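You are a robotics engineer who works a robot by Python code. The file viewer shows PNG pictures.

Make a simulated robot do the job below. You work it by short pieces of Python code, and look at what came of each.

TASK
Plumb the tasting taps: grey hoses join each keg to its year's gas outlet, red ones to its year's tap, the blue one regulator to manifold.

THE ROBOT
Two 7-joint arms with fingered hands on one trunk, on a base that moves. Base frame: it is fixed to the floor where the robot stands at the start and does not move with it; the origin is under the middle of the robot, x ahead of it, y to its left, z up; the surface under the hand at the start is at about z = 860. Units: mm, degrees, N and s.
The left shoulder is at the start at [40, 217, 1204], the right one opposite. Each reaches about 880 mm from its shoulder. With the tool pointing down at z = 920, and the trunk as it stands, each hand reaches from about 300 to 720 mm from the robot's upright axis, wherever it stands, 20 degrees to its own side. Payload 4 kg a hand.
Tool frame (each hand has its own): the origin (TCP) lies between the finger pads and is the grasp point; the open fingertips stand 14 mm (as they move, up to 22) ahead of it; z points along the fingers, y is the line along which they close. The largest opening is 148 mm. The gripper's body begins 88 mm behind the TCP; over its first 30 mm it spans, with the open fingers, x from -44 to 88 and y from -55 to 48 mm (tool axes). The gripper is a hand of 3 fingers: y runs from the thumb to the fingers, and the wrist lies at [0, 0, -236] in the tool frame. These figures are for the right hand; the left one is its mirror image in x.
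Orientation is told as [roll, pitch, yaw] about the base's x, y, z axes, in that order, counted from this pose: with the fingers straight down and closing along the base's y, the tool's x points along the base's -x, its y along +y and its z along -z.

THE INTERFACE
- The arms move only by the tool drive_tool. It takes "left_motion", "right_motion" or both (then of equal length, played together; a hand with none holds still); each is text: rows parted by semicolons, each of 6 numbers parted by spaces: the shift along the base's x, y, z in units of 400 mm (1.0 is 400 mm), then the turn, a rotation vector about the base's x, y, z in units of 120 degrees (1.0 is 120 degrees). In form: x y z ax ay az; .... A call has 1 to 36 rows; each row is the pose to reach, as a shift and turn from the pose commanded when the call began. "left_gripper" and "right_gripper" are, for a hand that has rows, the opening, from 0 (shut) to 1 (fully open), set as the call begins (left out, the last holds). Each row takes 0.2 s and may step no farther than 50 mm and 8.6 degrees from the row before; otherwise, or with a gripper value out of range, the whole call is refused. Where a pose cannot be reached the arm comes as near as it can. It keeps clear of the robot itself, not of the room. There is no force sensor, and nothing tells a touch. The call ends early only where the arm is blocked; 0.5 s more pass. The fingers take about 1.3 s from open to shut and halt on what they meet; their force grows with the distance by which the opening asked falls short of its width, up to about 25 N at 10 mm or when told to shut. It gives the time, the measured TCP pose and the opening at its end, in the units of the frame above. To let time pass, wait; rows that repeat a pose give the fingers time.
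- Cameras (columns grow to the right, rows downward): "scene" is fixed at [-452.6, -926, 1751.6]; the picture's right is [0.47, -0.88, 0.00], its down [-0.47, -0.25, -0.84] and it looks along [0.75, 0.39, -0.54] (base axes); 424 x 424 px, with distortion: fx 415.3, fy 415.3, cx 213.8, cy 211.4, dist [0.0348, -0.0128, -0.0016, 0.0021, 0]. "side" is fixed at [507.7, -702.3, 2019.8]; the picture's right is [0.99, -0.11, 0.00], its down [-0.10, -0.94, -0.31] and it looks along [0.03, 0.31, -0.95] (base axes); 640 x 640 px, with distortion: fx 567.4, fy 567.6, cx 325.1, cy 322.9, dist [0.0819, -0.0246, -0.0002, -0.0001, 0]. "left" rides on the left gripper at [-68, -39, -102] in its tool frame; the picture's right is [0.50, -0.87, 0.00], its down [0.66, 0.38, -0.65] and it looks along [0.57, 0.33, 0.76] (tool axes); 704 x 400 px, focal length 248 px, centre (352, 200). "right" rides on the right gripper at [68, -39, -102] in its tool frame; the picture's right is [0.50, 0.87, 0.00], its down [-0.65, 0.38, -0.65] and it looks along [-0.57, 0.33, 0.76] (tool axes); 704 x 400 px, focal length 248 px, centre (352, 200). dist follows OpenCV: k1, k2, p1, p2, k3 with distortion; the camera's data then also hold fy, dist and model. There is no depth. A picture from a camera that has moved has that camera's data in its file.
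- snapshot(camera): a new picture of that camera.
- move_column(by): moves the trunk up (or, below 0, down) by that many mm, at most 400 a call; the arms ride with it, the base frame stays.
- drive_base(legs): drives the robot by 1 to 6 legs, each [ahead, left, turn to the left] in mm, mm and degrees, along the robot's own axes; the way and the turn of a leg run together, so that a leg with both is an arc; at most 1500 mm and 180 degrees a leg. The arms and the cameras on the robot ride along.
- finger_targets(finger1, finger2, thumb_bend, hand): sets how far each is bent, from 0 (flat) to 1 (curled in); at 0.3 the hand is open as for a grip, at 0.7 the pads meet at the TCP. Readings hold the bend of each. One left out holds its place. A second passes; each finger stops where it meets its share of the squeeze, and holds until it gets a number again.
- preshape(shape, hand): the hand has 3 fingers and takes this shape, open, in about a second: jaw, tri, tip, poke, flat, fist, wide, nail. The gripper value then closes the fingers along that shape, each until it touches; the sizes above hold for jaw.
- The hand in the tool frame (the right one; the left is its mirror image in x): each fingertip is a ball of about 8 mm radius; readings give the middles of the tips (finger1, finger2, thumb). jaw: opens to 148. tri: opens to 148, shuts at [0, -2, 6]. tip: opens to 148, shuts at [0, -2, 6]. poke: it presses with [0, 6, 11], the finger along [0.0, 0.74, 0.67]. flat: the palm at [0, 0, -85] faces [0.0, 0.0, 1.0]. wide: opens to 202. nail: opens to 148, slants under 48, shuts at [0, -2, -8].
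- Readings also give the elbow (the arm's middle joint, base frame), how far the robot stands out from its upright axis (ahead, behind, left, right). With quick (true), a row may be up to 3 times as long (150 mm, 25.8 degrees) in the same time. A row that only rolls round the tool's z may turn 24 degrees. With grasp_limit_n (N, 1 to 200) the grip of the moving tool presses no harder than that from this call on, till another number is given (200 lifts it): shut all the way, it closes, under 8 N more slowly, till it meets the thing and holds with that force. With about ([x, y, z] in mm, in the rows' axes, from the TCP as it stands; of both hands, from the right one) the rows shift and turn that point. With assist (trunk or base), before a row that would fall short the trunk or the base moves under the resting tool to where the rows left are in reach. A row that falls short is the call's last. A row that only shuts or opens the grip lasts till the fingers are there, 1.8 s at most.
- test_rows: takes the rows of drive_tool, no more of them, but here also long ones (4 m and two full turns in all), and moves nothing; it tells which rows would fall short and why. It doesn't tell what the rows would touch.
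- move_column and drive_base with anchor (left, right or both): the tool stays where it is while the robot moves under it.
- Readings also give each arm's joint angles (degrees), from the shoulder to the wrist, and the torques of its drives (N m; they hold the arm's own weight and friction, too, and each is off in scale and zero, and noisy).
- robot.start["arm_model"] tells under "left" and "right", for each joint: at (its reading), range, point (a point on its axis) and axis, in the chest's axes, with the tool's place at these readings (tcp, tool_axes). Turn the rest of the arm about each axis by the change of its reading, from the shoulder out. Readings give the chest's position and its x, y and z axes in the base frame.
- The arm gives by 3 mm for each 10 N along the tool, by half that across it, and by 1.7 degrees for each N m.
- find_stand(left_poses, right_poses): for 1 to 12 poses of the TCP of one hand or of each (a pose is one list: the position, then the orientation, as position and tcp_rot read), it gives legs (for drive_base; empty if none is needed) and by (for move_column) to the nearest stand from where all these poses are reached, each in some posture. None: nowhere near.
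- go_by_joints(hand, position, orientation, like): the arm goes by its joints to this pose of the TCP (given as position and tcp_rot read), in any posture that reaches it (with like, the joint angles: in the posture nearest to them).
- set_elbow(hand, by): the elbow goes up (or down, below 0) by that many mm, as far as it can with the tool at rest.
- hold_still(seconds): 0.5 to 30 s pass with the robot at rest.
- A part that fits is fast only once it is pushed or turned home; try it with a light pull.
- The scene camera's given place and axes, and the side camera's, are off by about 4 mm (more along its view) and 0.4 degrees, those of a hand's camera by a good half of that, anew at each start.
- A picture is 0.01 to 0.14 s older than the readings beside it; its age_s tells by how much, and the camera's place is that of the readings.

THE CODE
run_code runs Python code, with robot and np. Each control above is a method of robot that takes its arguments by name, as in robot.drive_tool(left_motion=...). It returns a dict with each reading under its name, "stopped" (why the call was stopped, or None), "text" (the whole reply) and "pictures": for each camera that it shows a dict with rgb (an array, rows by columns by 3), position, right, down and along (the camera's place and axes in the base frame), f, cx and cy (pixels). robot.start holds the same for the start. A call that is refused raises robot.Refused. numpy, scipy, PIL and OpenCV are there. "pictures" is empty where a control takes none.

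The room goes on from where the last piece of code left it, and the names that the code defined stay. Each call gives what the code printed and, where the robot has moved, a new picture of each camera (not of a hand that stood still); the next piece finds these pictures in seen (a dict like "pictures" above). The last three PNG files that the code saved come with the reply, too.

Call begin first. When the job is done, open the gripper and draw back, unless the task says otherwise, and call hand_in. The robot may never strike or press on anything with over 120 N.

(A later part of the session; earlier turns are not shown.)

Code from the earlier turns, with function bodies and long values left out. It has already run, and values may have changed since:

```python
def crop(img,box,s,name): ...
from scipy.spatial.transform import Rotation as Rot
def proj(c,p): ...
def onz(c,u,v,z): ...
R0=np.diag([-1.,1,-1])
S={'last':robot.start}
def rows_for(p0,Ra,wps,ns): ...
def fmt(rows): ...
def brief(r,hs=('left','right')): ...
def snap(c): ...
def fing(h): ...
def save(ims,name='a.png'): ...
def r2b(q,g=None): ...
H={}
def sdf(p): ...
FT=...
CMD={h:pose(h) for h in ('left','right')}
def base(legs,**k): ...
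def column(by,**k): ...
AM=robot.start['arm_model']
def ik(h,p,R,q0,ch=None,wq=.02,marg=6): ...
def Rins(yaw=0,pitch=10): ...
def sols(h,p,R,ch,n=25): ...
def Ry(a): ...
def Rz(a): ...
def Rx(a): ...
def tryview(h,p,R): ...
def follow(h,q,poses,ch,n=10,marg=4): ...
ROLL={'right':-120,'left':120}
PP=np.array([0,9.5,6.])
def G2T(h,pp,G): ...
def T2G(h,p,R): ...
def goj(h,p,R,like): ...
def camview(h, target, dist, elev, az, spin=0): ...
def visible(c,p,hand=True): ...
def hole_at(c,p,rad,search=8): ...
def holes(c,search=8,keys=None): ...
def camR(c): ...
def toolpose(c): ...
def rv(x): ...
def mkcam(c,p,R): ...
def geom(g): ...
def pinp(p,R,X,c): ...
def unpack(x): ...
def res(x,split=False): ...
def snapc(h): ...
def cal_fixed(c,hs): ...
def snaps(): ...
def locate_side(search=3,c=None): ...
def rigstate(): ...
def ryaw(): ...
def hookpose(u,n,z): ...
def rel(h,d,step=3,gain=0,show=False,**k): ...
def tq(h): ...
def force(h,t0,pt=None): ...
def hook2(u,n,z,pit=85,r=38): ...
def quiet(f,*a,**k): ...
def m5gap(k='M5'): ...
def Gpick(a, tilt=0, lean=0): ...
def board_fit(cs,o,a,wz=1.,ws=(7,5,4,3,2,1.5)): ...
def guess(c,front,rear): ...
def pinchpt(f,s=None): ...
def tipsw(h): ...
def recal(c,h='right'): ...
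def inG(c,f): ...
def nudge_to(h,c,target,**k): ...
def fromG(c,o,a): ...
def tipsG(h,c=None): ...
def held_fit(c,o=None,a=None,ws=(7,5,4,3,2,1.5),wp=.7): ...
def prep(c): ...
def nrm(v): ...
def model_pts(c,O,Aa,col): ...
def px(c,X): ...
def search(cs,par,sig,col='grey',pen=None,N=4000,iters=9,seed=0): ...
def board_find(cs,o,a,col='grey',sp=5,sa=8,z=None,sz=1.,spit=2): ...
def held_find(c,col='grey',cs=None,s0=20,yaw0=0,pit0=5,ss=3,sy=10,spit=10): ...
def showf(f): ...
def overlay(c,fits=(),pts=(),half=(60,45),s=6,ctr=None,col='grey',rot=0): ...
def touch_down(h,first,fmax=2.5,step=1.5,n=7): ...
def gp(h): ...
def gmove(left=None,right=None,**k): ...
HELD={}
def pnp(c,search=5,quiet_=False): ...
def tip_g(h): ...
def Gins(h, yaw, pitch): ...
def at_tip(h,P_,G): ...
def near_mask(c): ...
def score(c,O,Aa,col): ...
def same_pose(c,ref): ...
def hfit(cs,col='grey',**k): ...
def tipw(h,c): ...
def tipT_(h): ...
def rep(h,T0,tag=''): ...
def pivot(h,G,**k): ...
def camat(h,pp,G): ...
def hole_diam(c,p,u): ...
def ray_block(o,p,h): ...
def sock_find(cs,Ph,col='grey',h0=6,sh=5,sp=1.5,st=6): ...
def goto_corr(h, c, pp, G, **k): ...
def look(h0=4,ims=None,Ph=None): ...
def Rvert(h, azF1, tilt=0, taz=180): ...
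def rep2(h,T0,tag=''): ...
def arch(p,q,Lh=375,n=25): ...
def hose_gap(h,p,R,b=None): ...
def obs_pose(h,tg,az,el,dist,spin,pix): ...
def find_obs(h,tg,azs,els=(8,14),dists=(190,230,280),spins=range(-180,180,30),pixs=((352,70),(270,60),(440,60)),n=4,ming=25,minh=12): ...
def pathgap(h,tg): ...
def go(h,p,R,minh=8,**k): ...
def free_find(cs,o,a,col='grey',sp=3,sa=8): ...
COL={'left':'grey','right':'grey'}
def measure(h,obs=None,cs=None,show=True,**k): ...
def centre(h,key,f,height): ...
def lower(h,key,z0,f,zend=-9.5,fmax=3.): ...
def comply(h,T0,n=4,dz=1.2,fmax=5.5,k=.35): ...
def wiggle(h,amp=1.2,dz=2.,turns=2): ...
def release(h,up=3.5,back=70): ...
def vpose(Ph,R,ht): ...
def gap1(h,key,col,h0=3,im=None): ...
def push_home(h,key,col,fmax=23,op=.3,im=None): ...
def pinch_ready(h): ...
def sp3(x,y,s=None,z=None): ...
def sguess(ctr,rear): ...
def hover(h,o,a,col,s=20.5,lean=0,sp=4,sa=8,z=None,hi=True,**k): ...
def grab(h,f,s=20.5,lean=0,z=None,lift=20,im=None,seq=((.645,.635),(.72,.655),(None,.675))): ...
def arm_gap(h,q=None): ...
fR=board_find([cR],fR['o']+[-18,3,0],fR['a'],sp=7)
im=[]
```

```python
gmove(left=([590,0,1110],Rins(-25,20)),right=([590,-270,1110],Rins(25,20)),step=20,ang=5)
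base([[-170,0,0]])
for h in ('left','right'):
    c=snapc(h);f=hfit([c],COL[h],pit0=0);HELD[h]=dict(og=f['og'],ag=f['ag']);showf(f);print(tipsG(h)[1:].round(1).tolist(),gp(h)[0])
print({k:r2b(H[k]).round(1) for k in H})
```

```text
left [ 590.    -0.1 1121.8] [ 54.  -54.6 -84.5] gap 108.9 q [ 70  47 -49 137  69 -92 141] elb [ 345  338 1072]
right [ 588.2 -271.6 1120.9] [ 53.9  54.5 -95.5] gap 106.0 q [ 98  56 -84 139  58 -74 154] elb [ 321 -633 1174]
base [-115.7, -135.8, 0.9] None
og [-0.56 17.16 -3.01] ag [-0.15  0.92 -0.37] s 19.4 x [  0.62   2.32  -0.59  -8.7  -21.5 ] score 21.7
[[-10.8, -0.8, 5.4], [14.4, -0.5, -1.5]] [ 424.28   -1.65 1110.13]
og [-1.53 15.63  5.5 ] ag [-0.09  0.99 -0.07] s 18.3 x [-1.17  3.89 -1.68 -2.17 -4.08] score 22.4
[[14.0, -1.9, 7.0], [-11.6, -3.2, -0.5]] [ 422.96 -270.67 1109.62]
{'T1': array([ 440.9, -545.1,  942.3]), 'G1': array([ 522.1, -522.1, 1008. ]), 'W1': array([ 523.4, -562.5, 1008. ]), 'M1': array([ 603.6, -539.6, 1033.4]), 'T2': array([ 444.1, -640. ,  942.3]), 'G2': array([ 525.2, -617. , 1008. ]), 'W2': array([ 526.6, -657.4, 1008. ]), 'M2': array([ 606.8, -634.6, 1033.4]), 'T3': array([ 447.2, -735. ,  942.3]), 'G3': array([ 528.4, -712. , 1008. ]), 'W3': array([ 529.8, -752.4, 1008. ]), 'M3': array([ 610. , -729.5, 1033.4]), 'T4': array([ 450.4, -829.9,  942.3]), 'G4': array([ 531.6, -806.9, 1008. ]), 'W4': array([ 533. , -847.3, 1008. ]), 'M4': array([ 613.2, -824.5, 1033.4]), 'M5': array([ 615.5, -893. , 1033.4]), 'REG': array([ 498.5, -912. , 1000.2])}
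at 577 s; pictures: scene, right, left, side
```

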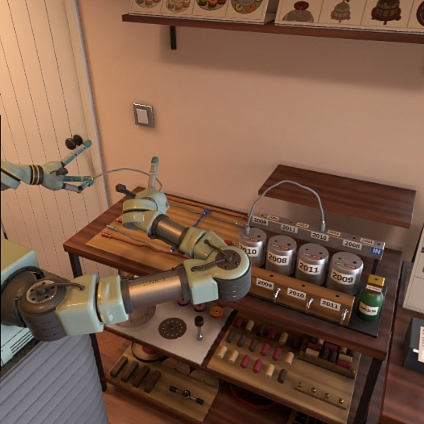

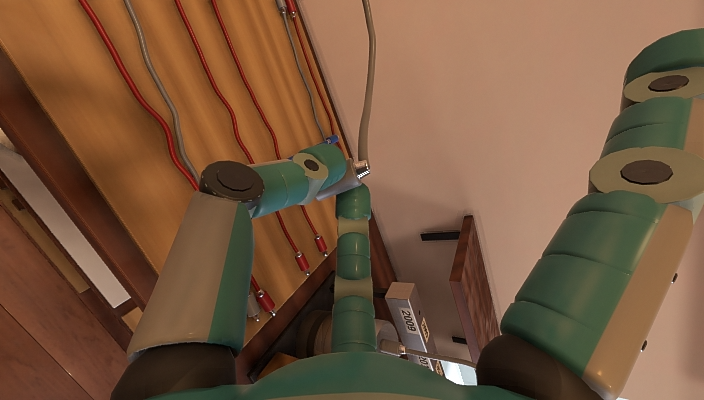

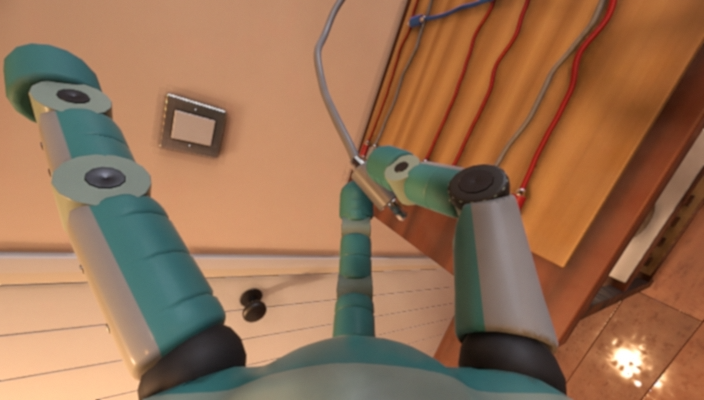

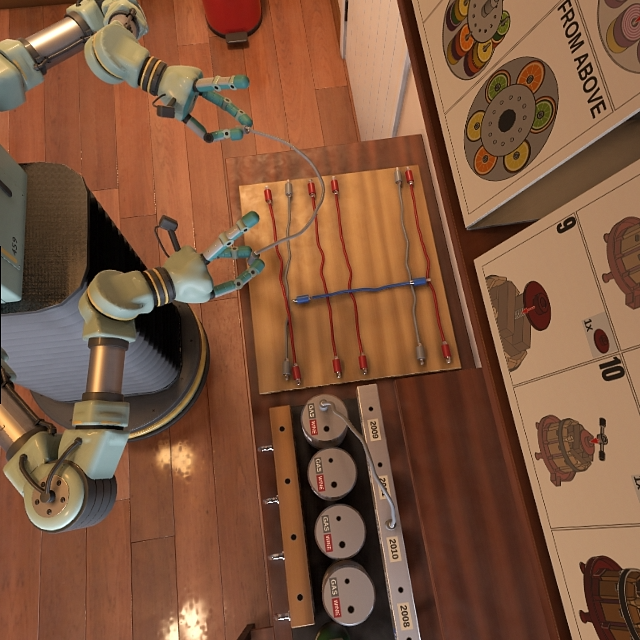

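```python
column(1170-S['last']['chest position'][2])
zz=gp('left')[0][2]
gmove(left=([420,-20,zz],Rins(-15,0)),right=([420,-250,zz],Rins(15,0)),step=20,ang=5)
for h in ('left','right'):
    c=snapc(h);f=hfit([c],COL[h],pit0=-10);HELD[h]=dict(og=f['og'],ag=f['ag']);showf(f);print(tipsG(h)[1:].round(1).tolist(),gp(h)[0])
```

```text
chest [-111.9, -136.5, 1167.8] None
Traceback (most recent call last):
  File "code95", line 3, in <module>
    gmove(left=([420,-20,zz],Rins(-15,0)),right=([420,-250,zz],Rins(15,0)),step=20,ang=5)
    ~~~~~^^^^^^^^^^^^^^^^^^^^^^^^^^^^^^^^^^^^^^^^^^^^^^^^^^^^^^^^^^^^^^^^^^^^^^^^^^^^^^^^
  File "code47", line 7, in gmove
    return move(**a,**k)
  File "code16", line 79, in move
    if 'short' in t and 'no row' not in t.lower() and 'none' not in t.lower(): raise RuntimeError(t[:900])
                                                                               ^^^^^^^^^^^^^^^^^^^^^^^^^^^
RuntimeError: left hand would fall short: row 5 (row 5: joint 4 at its end (1 is at the shoulder); short by 3.0 mm and 2.0 degrees; the last pose is in reach with the trunk moved by 50.0 mm; with assist the robot looks for a place from which the rows are in reach)
right hand would fall short: row 4, 5 (row 4: joint 4 at its end (1 is at the shoulder); short by 4.0 mm and 4.0 degrees; the last pose is in reach with the trunk moved by 50.0 mm; with assist the robot looks for a place from which the rows are in reach)
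left fingertips at the last pose, as now bent (base frame): [[399.0, -16.0, 1264.0], [420.0, -22.0, 1141.0], [416.0, -35.0, 1143.0]]
right fingertips at the last pose, as now bent (base frame): [[400.0, -256.0, 1264.0], [430.0, -262.0, 1144.0], [416.0, -240.0, 1146.0]]
at 581 s; pictures: scene, right, left, side
```

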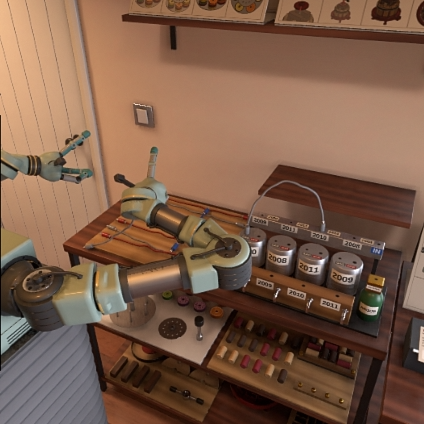

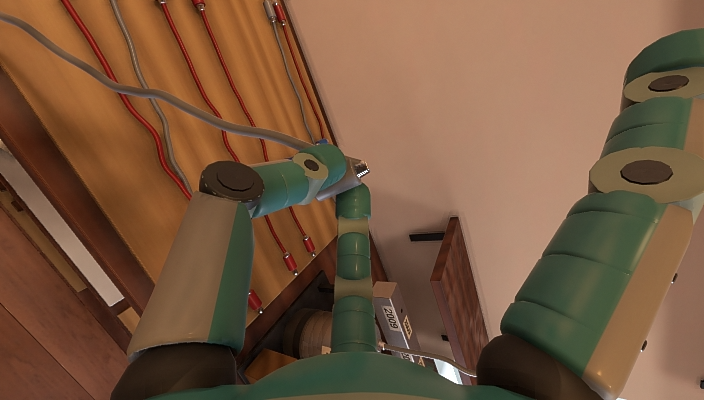

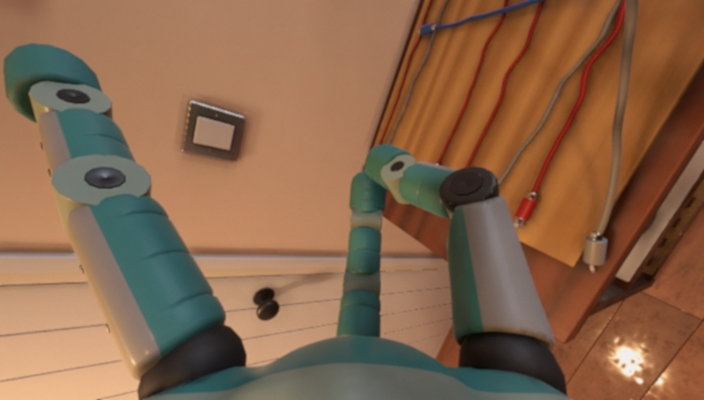

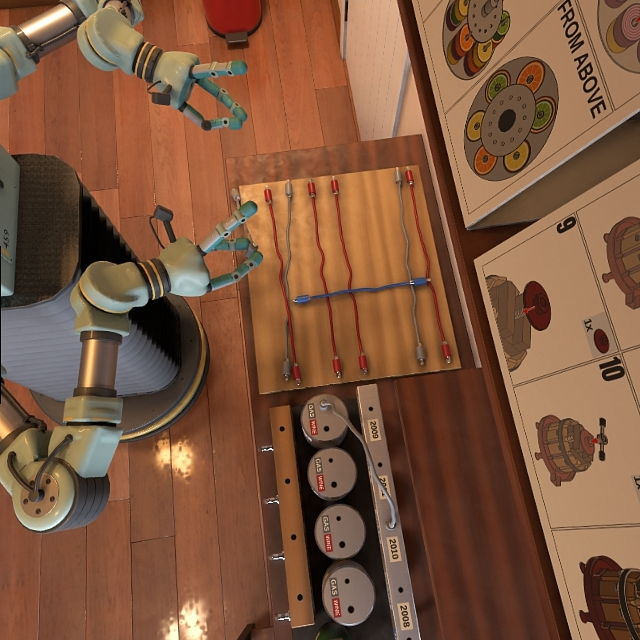

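```python
fing('right');print(tipsG('right')[1:].round(1).tolist())
gmove(right=([540,-330,960],Gpick([0,-1,0])),step=25,ang=7)
c=snapc('right');f=hfit([c],'grey',pit0=0);showf(f);print(tipsG('right')[1:].round(1).tolist())
print(FT)
S['side']=snaps(); crop(S['side']['rgb'],(220,140,500,400),3,'a.png')
```

```text
right fingers gap 106.0 bend [0.02, 0.63, 0.66] tips [[96.7, 56.5, -13.8], [-13.6, 8.3, 13.0], [0.3, -13.2, 5.5]]
[[14.0, -1.9, 7.0], [-11.6, -3.2, -0.5]]
right [ 539.3 -321.6  966.9] [  0.    0.  -60.3] gap 105.9 q [  98   19 -101   50  135 -106   35] elb [ 278 -439 1210]
og [-2.08 15.59  4.95] ag [-0.13  0.98 -0.13] s 18.2 x [-0.9   5.23 -1.82 -3.21 -7.69] score 21.2
[[13.9, -1.2, 5.2], [-11.6, -3.2, -0.5]]
[[  0.    79.   -56.   105.   -32.   115.   -16.  ]
 [  0.3   68.6  -48.5   81.   -15.    82.     6.  ]
 [  0.52  64.   -45.7   57.   -11.7   41.     5.5 ]
 [  0.63  52.   -41.    36.4   -9.3   20.     5.5 ]
 [  0.7   42.   -40.    25.5   -8.4    8.     6.  ]
 [  0.8   37.4  -41.     7.7  -18.4   -9.    -6.  ]
 [  1.    26.6  -42.8   -7.9  -29.5  -27.   -40.  ]]
at 586 s; pictures: scene, right, side, a.png
```

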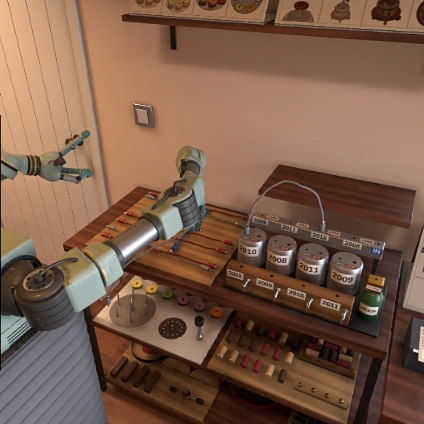

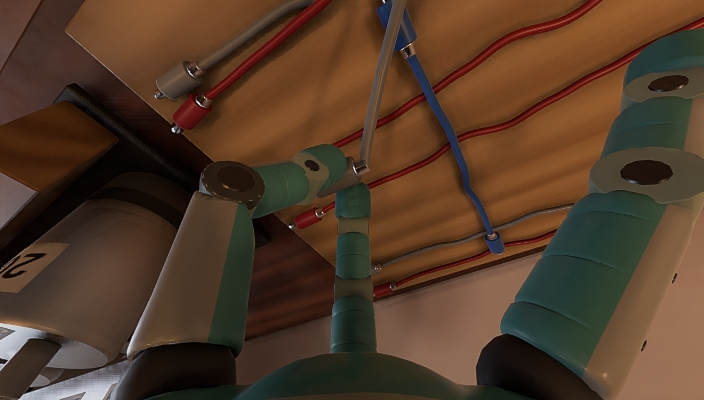

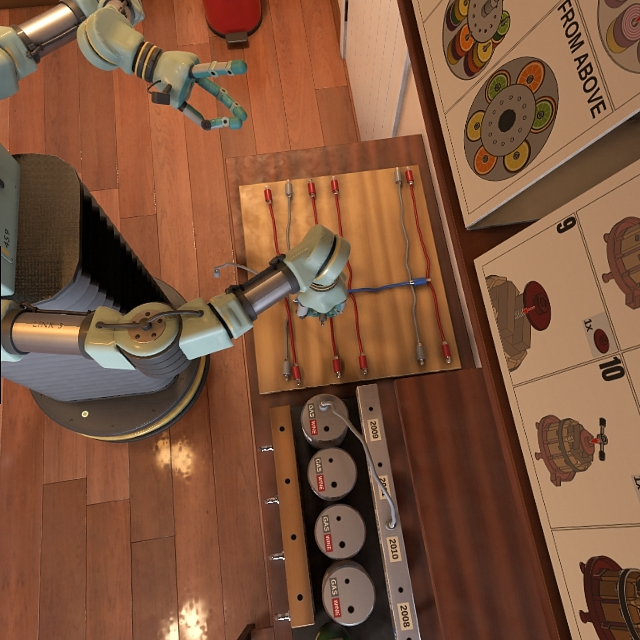

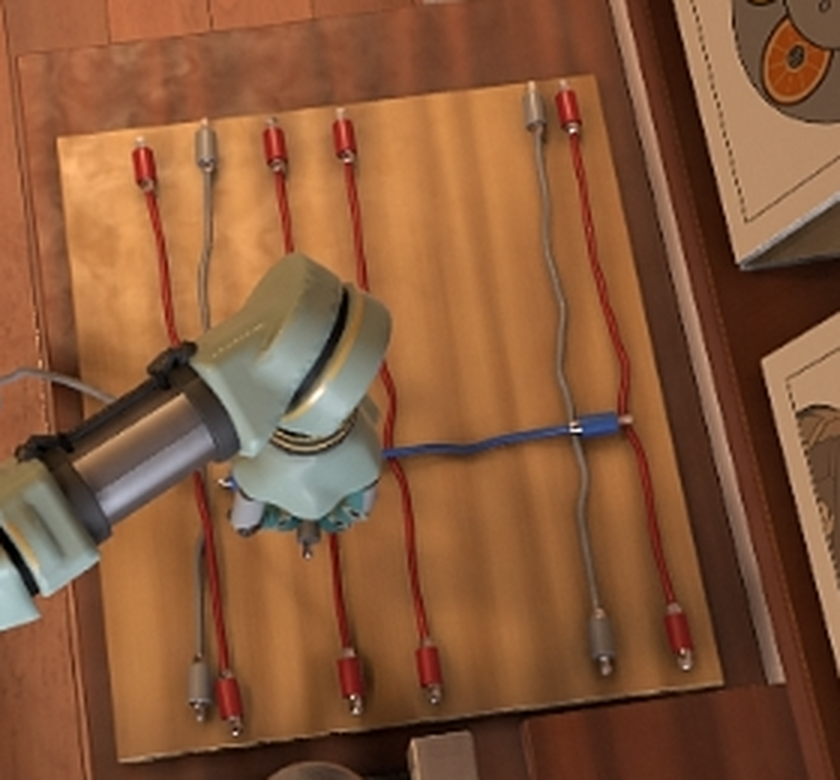

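```python
gmove(right=([600,-260,1190],Gpick([0,-1,0],0,25)),step=14,ang=4)
print(tipsG('right')[1:].round(1).tolist())
S['side']=snaps(); crop(S['side']['rgb'],(190,140,470,400),3,'a.png')
```

```text
right [ 597.6 -252.6 1196.6] [ 21.9 -12.2 -62.3] gap 103.3 q [ 115    9  -96   41  127 -104   35] elb [ 259 -378 1324]
[[4.0, -3.0, 3.0], [-7.7, -4.2, -2.8]]
at 594 s; pictures: scene, right, side, a.png
```

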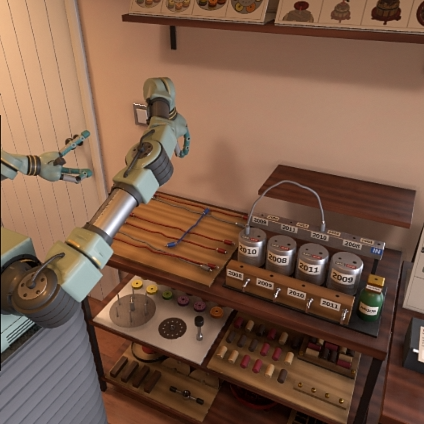

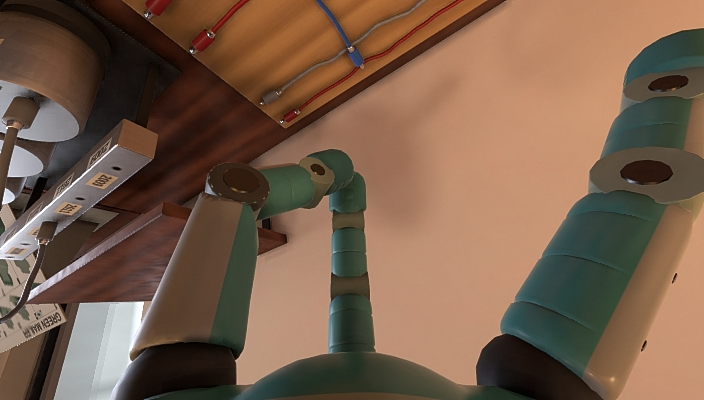

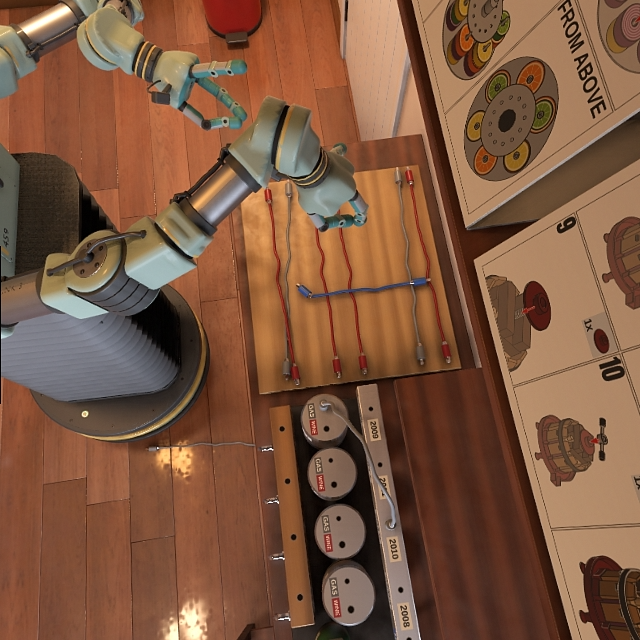

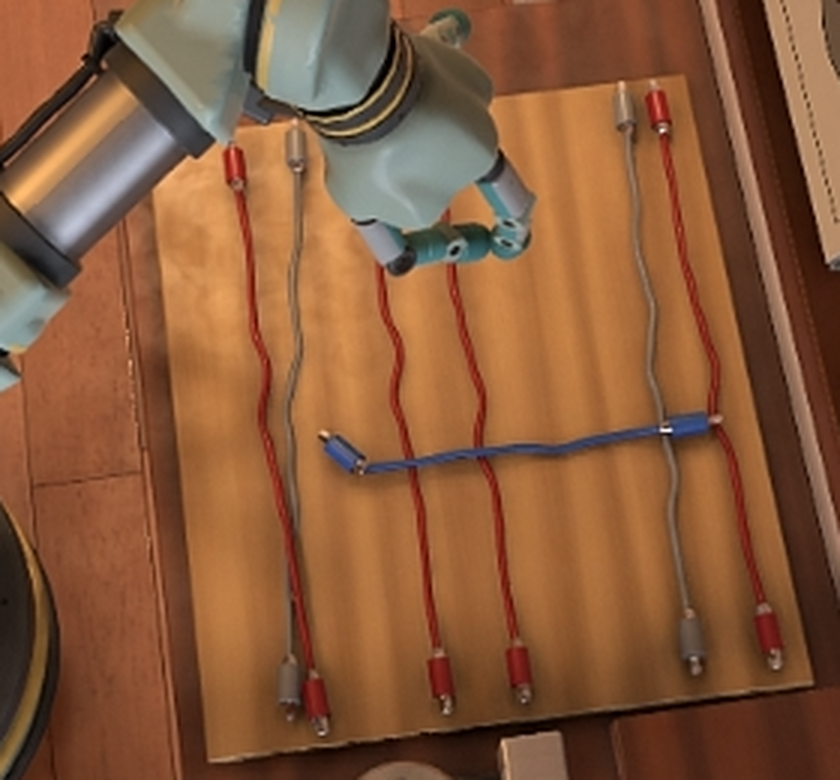

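```python
s=S['side'];crop(s['rgb'],(130,400,300,490),6,'a.png')
print(onz(s,153,448,8),onz(s,200,444,3),onz(s,258,448,3))
print(robot.start['text'][:3000])
for h in ('right',):
    for p in ([150,-560,15],[300,-560,15]):
        r=robot.find_stand(**{h+'_poses':[p+[0,0,-60]]});print(r['text'])
```

```text
[ -62.25 -428.37    8.  ] [  97.11 -431.88    3.  ] [ 296.35 -467.09    3.  ]
t: 0.0
left_position: [383.1, -22.1, 1221.2]
left_tcp_rot: [0.1, 0.2, 0.0]
left_finger_gap: 147.7
left_shape: jaw
left_bend: [0.3, 0.3, 0.3]
left_fingertips: [[-71.3, 41.1, 6.0], [71.2, 41.8, 5.4], [-0.7, -81.8, 6.8]]
left_joint angles: [122.2, 10.3, -83.4, 94.7, -99.3, 122.0, -43.3]
left_joint torques: [13.39, 1.32, 5.2, -2.22, 0.0, -0.14, 0.0]
left_elbow: [348.3, 251.9, 1402.5]
right_position: [406.9, -430.1, 1189.6]
right_tcp_rot: [0.0, 0.1, -0.1]
right_finger_gap: 147.9
right_shape: jaw
right_bend: [0.3, 0.3, 0.3]
right_fingertips: [[71.2, 40.9, 5.9], [-70.9, 41.1, 5.7], [0.3, -82.2, 5.6]]
right_joint angles: [-17.2, 126.0, 25.9, 97.5, -90.7, 109.1, 76.1]
right_joint torques: [9.55, 10.48, 5.63, -3.43, 0.04, -0.01, -0.03]
right_elbow: [131.5, -506.1, 1412.5]
trunk travel left (down, up): [-375.0, 131.0]
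robot x, y, heading: [-1.6, 0.6, 0.1]
stands out: [489.0, 276.0, 307.0, 585.0]
chest position: [4.0, -2.3, 1203.6]
chest axes: [[1.0, 0.0, -0.0038], [0.0, 1.0, 0.0018], [0.0038, -0.0018, 1.0]]
legs: None
by: None
legs: None
by: None
at 594 s; pictures: scene, side, a.png
```

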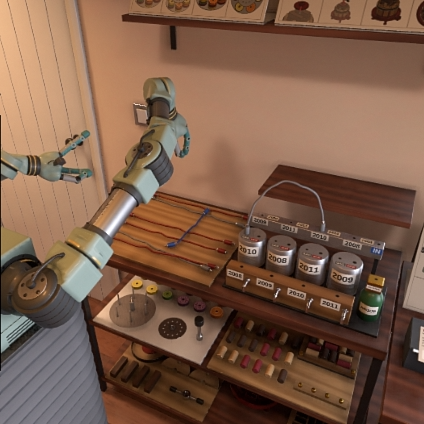

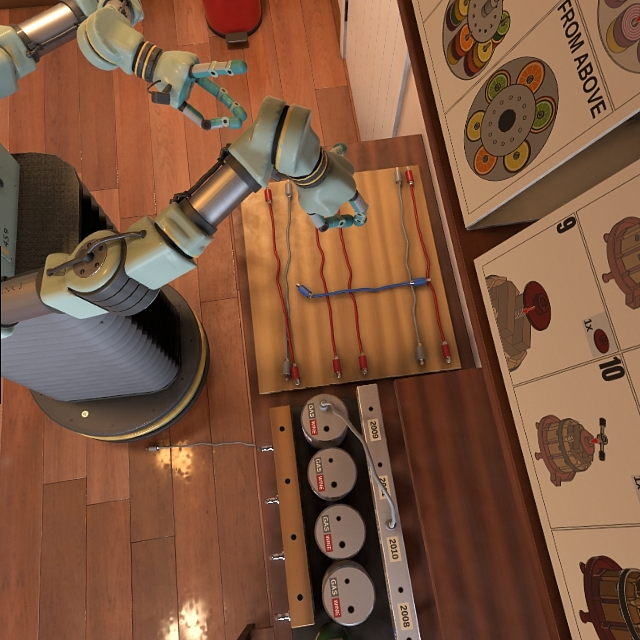

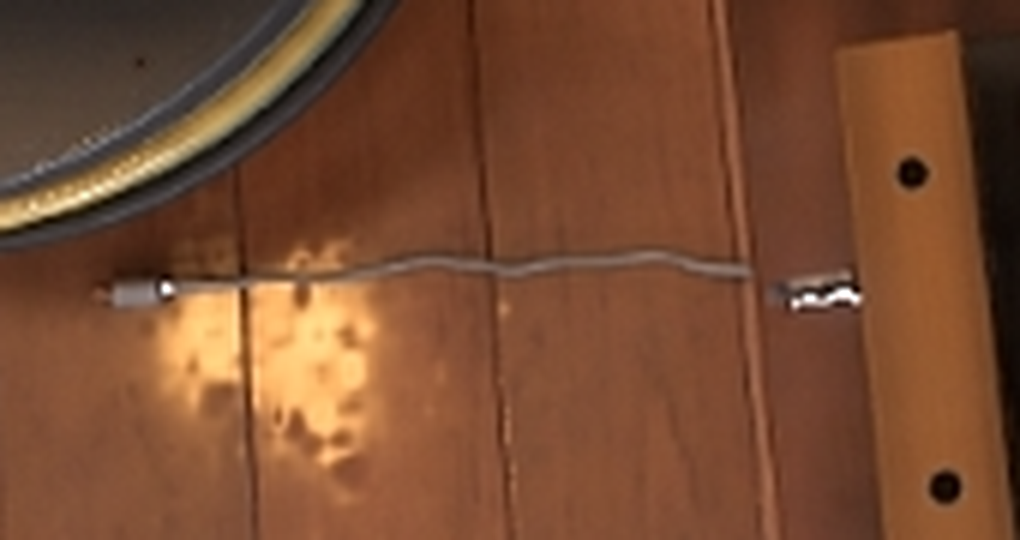

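```python
import pprint;pprint.pprint(robot.start['arm_model']['right'])
r=S['last'];print({k:v for k,v in r.items() if k not in('pictures','text')})
```

```text
{'at': [-17.18, 125.99, 25.91, 97.46, -90.74, 109.07, 76.1],
 'axis': [[0.0, -1.0, 0.0018],
          [-0.9565, 0.0005, 0.2918],
          [0.1715, -0.8081, 0.5635],
          [-0.2056, 0.53, 0.8227],
          [0.9331, 0.3597, 0.0014],
          [0.2134, 0.8389, -0.5007],
          [0.0082, -0.0027, -1.0]],
 'point': [[35.5, -144.2, 1.2],
           [35.5, -214.4, 1.4],
           [54.3, -302.9, 63.1],
           [127.1, -501.8, 209.4],
           [218.9, -492.9, 226.6],
           [395.1, -425.0, 226.9],
           [395.6, -425.1, 171.9]],
 'range': [[-66.0, 170.0],
           [-23.0, 147.0],
           [-147.0, 147.0],
           [2.0, 144.0],
           [-164.0, 164.0],
           [-164.0, 164.0],
           [-172.0, 172.0]],
 'slides': [False, False, False, False, False, False, False],
 'tcp': [397.1, -425.6, -8.8],
 'tool_axes': [[-1.0, 0.0015, -0.0082],
               [0.0015, 1.0, -0.0027],
               [0.0082, -0.0027, -1.0]]}
{'stopped': None, 't': 594.2, 'left_position': [420.5, 0.1, 1152.4], 'left_tcp_rot': [54.1, -54.9, -84.5], 'left_finger_gap': 108.5, 'left_shape': 'fingers', 'left_bend': [0.0, 0.7, 0.66], 'left_fingertips': [[-97.8, 56.2, -13.0], [7.6, -5.8, 8.6], [0.2, -17.6, 7.5]], 'left_joint angles': [70.6, 47.0, -48.6, 137.4, 69.2, -91.8, 141.2], 'left_joint torques': [12.03, 1.73, 5.01, -0.5, -0.59, -0.02, 0.01], 'left_elbow': [174.6, 335.7, 1100.7], 'right_position': [597.6, -252.6, 1196.6], 'right_tcp_rot': [21.9, -12.2, -62.3], 'right_finger_gap': 103.3, 'right_shape': 'fingers', 'right_bend': [0.02, 0.69, 0.67], 'right_fingertips': [[96.7, 56.5, -13.8], [-7.6, 0.2, 9.0], [-0.8, -9.3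, 3.2]], 'right_joint angles': [115.2, 9.1, -96.1, 41.4, 127.0, -104.1, 35.3], 'right_joint torques': [21.09, 0.36, 3.86, -1.64, -0.07, 0.12, 0.0], 'right_elbow': [258.7, -377.6, 1323.6], "right joints allow a turn about the tool's z of": [150.0, -210.0], 'trunk travel left (down, up)': [-341.0, 165.0], 'robot x, y, heading': [-115.6, -135.8, 0.9], 'stands out': [738.0, 276.0, 546.0, 315.0], 'chest position': [-110.6, -136.3, 1169.2], 'chest axes': [[0.9999, 0.0126, -0.0048], [-0.0126, 0.9999, -0.0007], [0.0048, 0.0008, 1.0]]}
at 594 s; pictures: none, as the robot has not moved
```

```python
ch0=(np.array([4.,0,829.]),np.eye(3))
rng=np.random.default_rng(0);rg=np.array(AM['right']['range'])
for p in ([90,-430,2],[180,-400,2],[238,-368,2],[0,-440,2]):
  for yaw in (-150,-60,30,120):
    R=Rz(yaw)@R0;best=[]
    for k in range(8):
        q0=rng.uniform(rg[:,0]+10,rg[:,1]-10) if k else np.array([0,20,0,40,0,0,0.])
        q,e=ik('right',np.array(p,float),R,q0,ch0,wq=.002,marg=3)
        if e<.5: best.append(np.round(q).astype(int).tolist())
    print(p,yaw,len(best),best[:3])
```

```text
[90, -430, 2] -150 7 [[-10, 15, 21, 34, 43, -40, 24], [7, 34, -100, 34, 119, -2, 40], [14, 8, 128, 34, -19, -41, -34]]
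[90, -430, 2] -60 6 [[-11, 24, -14, 34, 59, -31, -51], [9, 34, -108, 34, -153, -1, -131], [11, 33, -114, 34, -109, -3, -169]]
[90, -430, 2] 30 7 [[8, 34, -101, 34, -57, 2, 35], [17, 11, 144, 34, 132, 37, -63], [-10, 26, -24, 34, 63, -28, -138]]
[90, -430, 2] 120 6 [[-4, 7, 58, 34, 23, -46, 95], [14, 8, 125, 34, -17, -42, 58], [16, 10, 135, 34, -23, -40, 52]]
[180, -400, 2] -150 6 [[1, 12, 24, 30, 29, -43, 32], [17, 5, 108, 30, -24, -39, -10], [5, 28, -55, 30, -122, 26, -133]]
[180, -400, 2] -60 5 [[0, 18, -4, 30, 45, -39, -46], [24, 9, 144, 30, 116, 30, 47], [23, 26, -137, 30, -159, -5, -98]]
[180, -400, 2] 30 7 [[12, 30, -85, 30, -99, 17, 56], [7, 5, 65, 30, 161, 45, -10], [17, 29, -109, 30, 112, -10, -121]]
[180, -400, 2] 120 6 [[8, 5, 66, 30, 3, -44, 102], [12, 30, -84, 30, 89, -17, 155], [23, 27, -134, 30, 5, 5, -89]]
[238, -368, 2] -150 5 [[10, 10, 23, 20, 20, -40, 37], [26, 9, 144, 20, -76, -25, -2], [20, 22, -102, 20, 115, -19, 56]]
[238, -368, 2] -60 5 [[9, 15, -6, 20, 40, -37, -43], [10, 18, -27, 20, 54, -34, -38], [10, 12, 14, 20, 26, -39, -49]]
[238, -368, 2] 30 5 [[13, 21, -51, 20, 71, -30, -123], [10, 18, -28, 20, 55, -34, -127], [12, 7, 49, 20, 161, 40, 8]]
[238, -368, 2] 120 6 [[13, 7, 53, 20, -1, -40, 117], [24, 21, -128, 20, -38, 15, -55], [16, 22, -74, 20, -104, 25, -44]]
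[0, -440, 2] -150 8 [[-17, 16, 24, 32, 55, -34, 7], [8, 13, 143, 32, 143, 42, 107], [-6, 34, -81, 32, -161, -4, -54]]
[0, -440, 2] -60 6 [[-19, 23, -8, 32, 72, -24, -72], [-14, 11, 49, 32, -159, 40, 66], [-2, 7, 98, 32, 13, -45, -117]]
[0, -440, 2] 30 5 [[-10, 33, -65, 32, -58, 6, 4], [0, 8, 105, 32, 9, -45, 150], [-17, 28, -28, 32, -105, 18, 13]]
[0, -440, 2] 120 8 [[-13, 10, 53, 32, 39, -41, 85], [-10, 33, -65, 32, 126, -6, 96], [8, 29, -144, 32, -64, -22, 2]]
at 594 s; pictures: none, as the robot has not moved
```

```python
for z in (300,150,80,40,5):
    r=robot.find_stand(right_poses=[[-20,-560,z,0,0,-60]]);print(z,r['text'].replace('\n',' '))
p,R=CMD['right']
for z in (100,5):
    d=(np.array([-20,-560,z])-p)/400;w=np.degrees(Rot.from_matrix(Rz(-60)@R0@R.T).as_rotvec())/120
    print(robot.test_rows(right_motion=fmt([np.r_[d,w]]))['text'])
```

```text
300 legs: [] by: -200.0
150 legs: [] by: -300.0
80 legs: [] by: -300.0
40 legs: None by: None
5 legs: None by: None
right hand would fall short: row 1 (row 1: joint 3 at its end (1 is at the shoulder); short by 264.0 mm and 5.0 degrees; the last pose is in reach with the trunk moved by -300.0 mm; with assist the robot looks for a place from which the rows are in reach)
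right fingertips at the last pose, as now bent (base frame): [[-20.0, -447.0, 114.0], [-16.0, -566.0, 91.0], [-28.0, -564.0, 97.0]]
right hand would fall short: row 1 (row 1: joint 3 at its end (1 is at the shoulder); short by 377.0 mm and 7.0 degrees; no clear posture reaches the last pose from here; with assist the robot looks for a place from which the rows are in reach)
right fingertips at the last pose, as now bent (base frame): [[-20.0, -447.0, 19.0], [-16.0, -566.0, -4.0], [-28.0, -564.0, 2.0]]
at 594 s; pictures: scene, side
```

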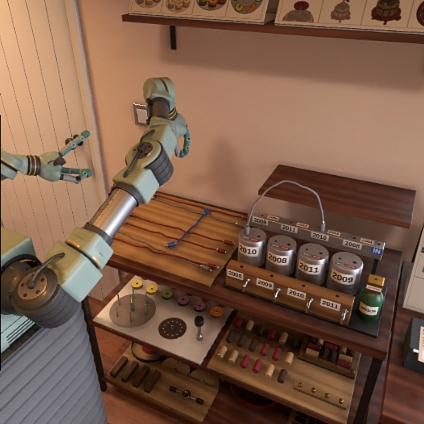

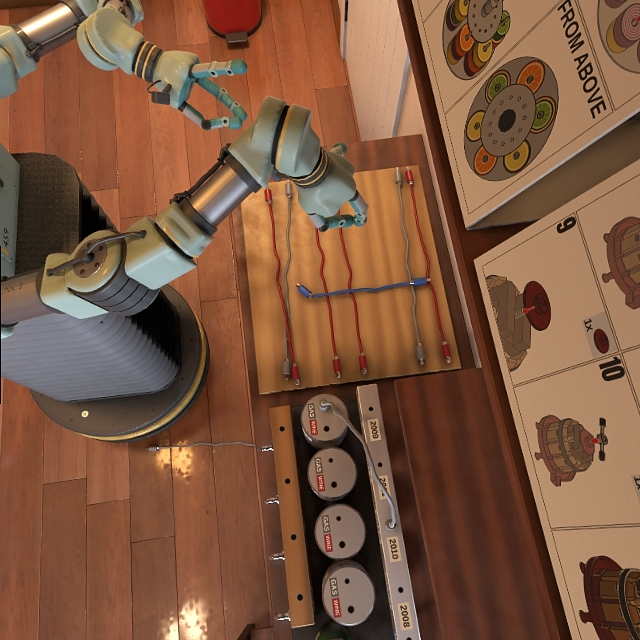

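```python
pinch_ready('right');pinch_ready('left')
base([[0,125,0]])
gmove(left=([290,260,1050],Rins(-25,70)),right=([250,-330,1050],Gpick([-1,0,0])@Rz(-45)),step=35,ang=7)
print(S['last']['trunk travel left (down, up)'])
```

```text
base [-116.8, -13.6, 0.7] None
left [ 295.9  255.2 1059.9] [ 10.5 -17.  -56.9] gap 113.4 q [  92   64  -66  131  132 -115  139] elb [ 100  520 1191]
right [ 256.9 -325.8 1056.1] [  -0.2    0.4 -105.1] gap 113.8 q [ 136   63 -122  124  145 -106  104] elb [  72 -541 1294]
[-341.0, 165.0]
at 611 s; pictures: scene, right, left, side
```

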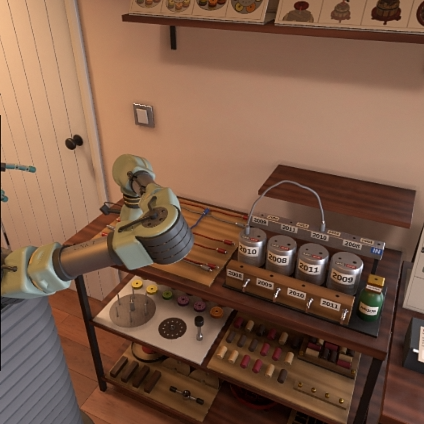

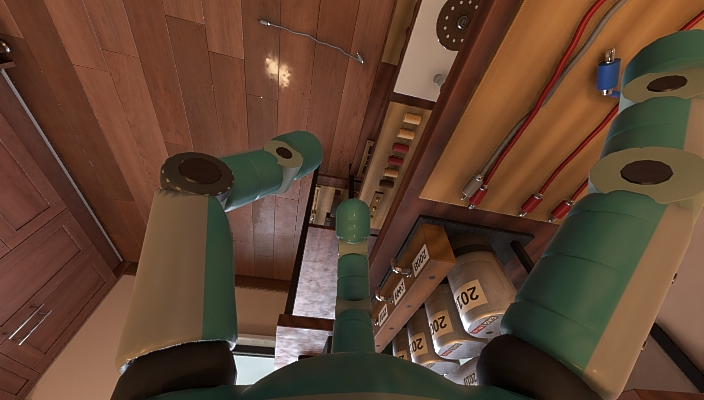

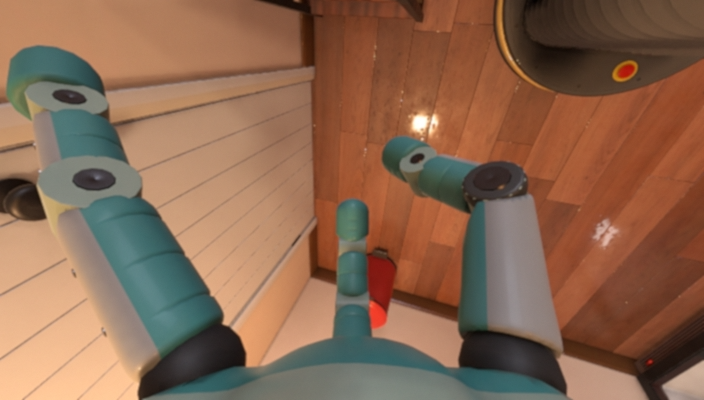

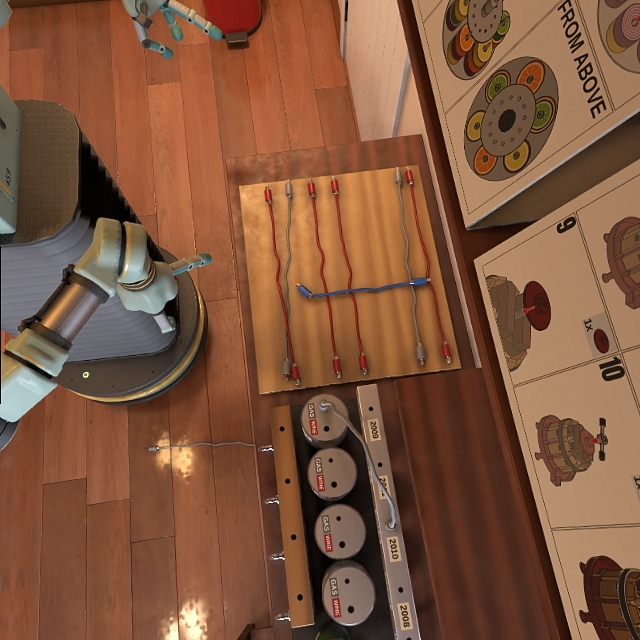

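```python
gmove(right=([110,-460,900],Gpick([-1,0,0])),step=35,ang=7)
column(S['last']['trunk travel left (down, up)'][0])
print(S['last']['trunk travel left (down, up)']);brief(S['last'])
p,R=CMD['right']
for z in (300,100,40,8):
    tg=G2T('right',[-55,-428,z],Gpick([-1,0,0]))
    print(z,robot.test_rows(right_motion=fmt(rows_for(p,R,[tg],[20])))['text'].split('\n')[0])
```

```text
right [ 121.4 -460.9  903.8] [   0.1    0.3 -150. ] gap 113.8 q [ 123  107 -123  137  123 -118  134] elb [-132 -590 1116]
chest [-116.4, -13.5, 831.9] None
[0.0, 506.0]
left [294.4 254.4 722.1] [ 10.5 -17.  -56.9] gap 113.4 q [  91   64  -65  131  132 -116  140] elb [102 520 848]
right [ 120.1 -460.8  567. ] [   0.1    0.2 -149.9] gap 113.8 q [ 123  107 -122  137  124 -119  134] elb [-129 -588  775]
300 every row is in reach
100 every row is in reach
40 every row is in reach
8 every row is in reach
at 617 s; pictures: scene, right, left, side
```

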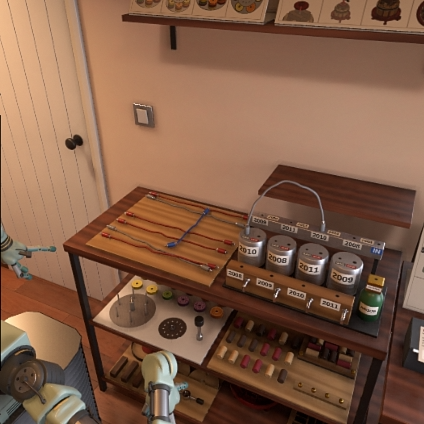

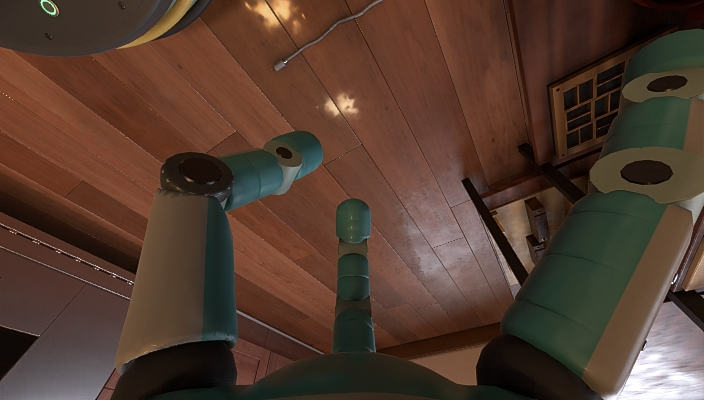

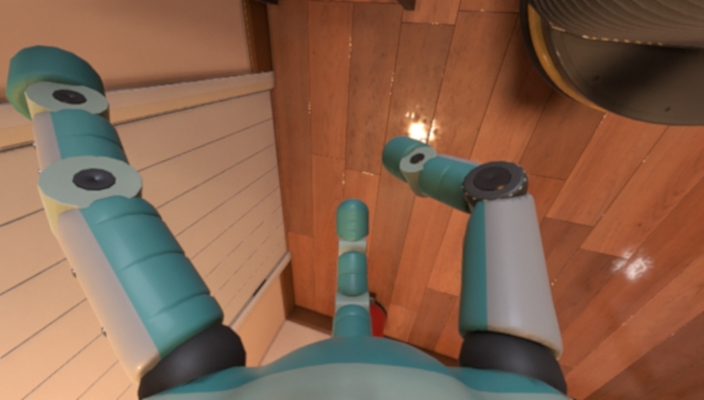

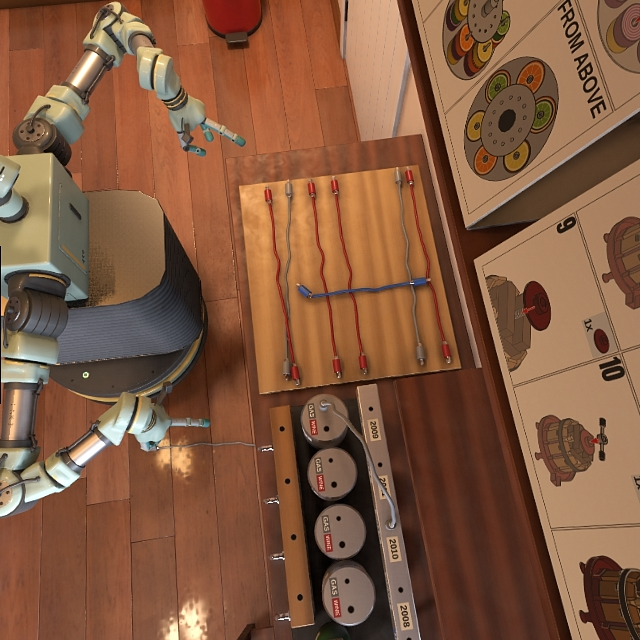

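```python
gmove(right=([-45,-432,160],Gpick([-1,0,0])),step=35,ang=7)
c=snapc('right');print(proj(c,np.array([-62,-428,8.])))
save(overlay(c,pts=[np.array([-62,-428,8.])],half=(70,50),s=5),'a.png')
```

```text
right [ -33.6 -430.9  161.5] [   0.2   -0.2 -150.1] gap 113.8 q [  17   64 -107   96   13  -36  164] elb [ -29 -548  652]
  OFF right [ 1.9  1.1 -4.5] 0.3
[327.   101.62]
at 621 s; pictures: scene, right, side, a.png
```

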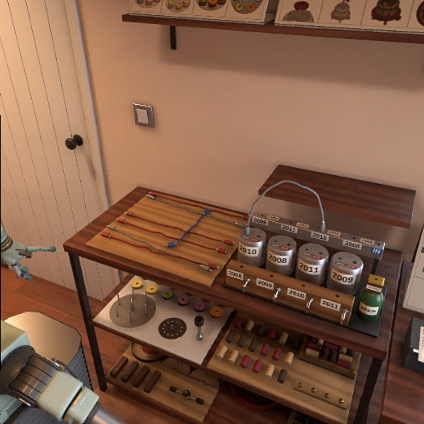

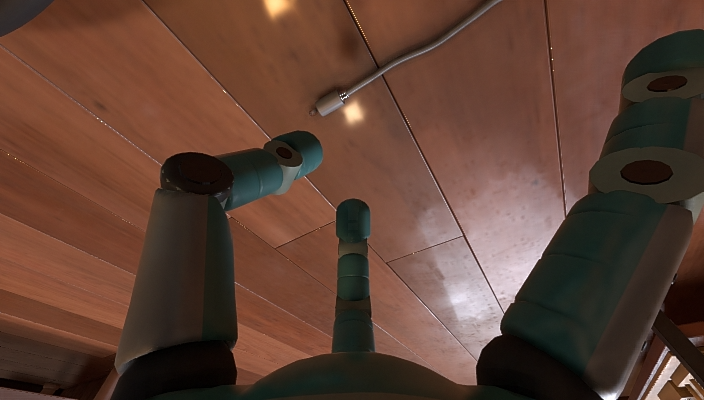

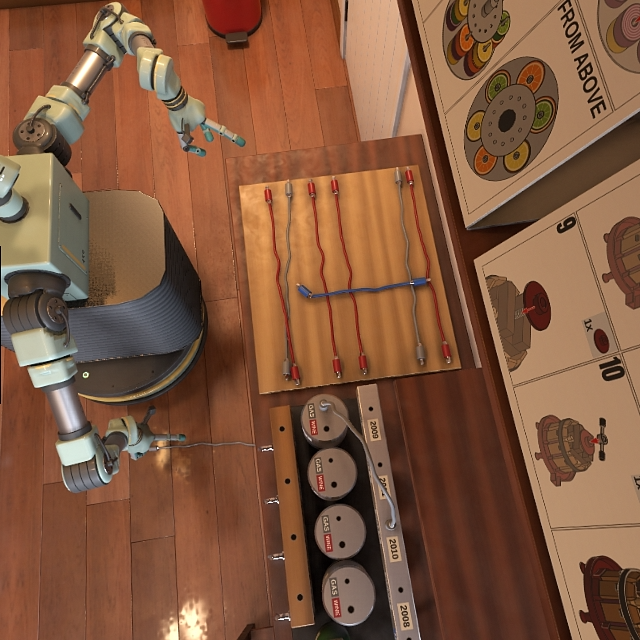

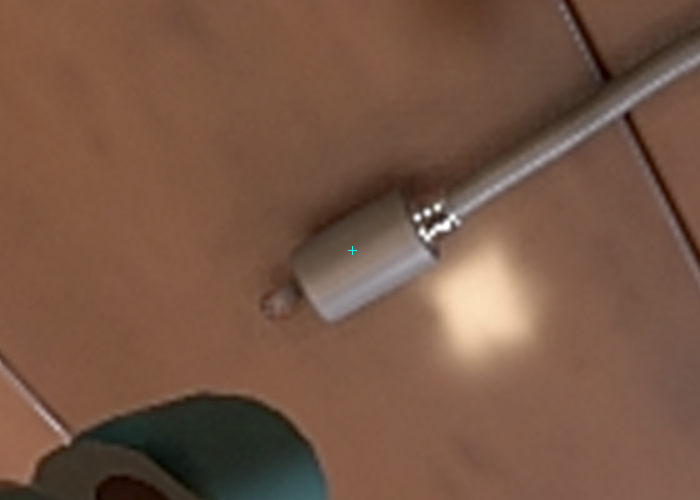

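```python
f=board_find([c],np.array([-75,-430,8.]),np.array([-1.,0,0]),'grey',sp=4,sa=8,z=8,sz=1.5);print(f['o'],f['a'],f['sc'])
gmove(right=(np.r_[pinchpt(f,16)[:2],45],Gpick(f['a'])),step=20)
c=snapc('right');f=board_find([c],f['o'],f['a'],'grey',sp=4,sa=8,z=8,sz=3);print(f['o'],f['a'],f['sc'])
im=[overlay(c,[f],half=(50,40),s=5)]
gmove(right=(np.r_[pinchpt(f,16)[:2],f['o'][2]+12],Gpick(f['a'])),step=8)
c=snapc('right');f=board_find([c],f['o'],f['a'],'grey',sp=3,sa=5,z=f['o'][2],sz=2);print(f['o'],f['a'],f['sc'],inG(c,f))
im.append(overlay(c,[f],half=(50,40),s=5));save(im,'a.png')
```

```text
[ -73.8  -430.58    7.45] [-1.  0. -0.] 29.26405687003458
right [ -46.5 -429.5   50.5] [   0.    -0.2 -150.1] gap 113.8 q [  2  47 -89  64  16 -19 145] elb [ -62 -476  559]
[ -72.76 -429.78    6.47] [-1.    0.02  0.  ] 28.108024623111877
right [ -46.9 -428.6   23.8] [   0.     0.1 -151.1] gap 113.8 q [  2  42 -90  52  16 -12 142] elb [ -58 -448  540]
[ -73.25 -428.83    5.84] [-1.    0.04  0.01] 31.028677723279976 (array([ 0.86, 17.19, 11.83]), array([-0.02,  1.  , -0.02]))
at 624 s; pictures: scene, right, side, a.png
```

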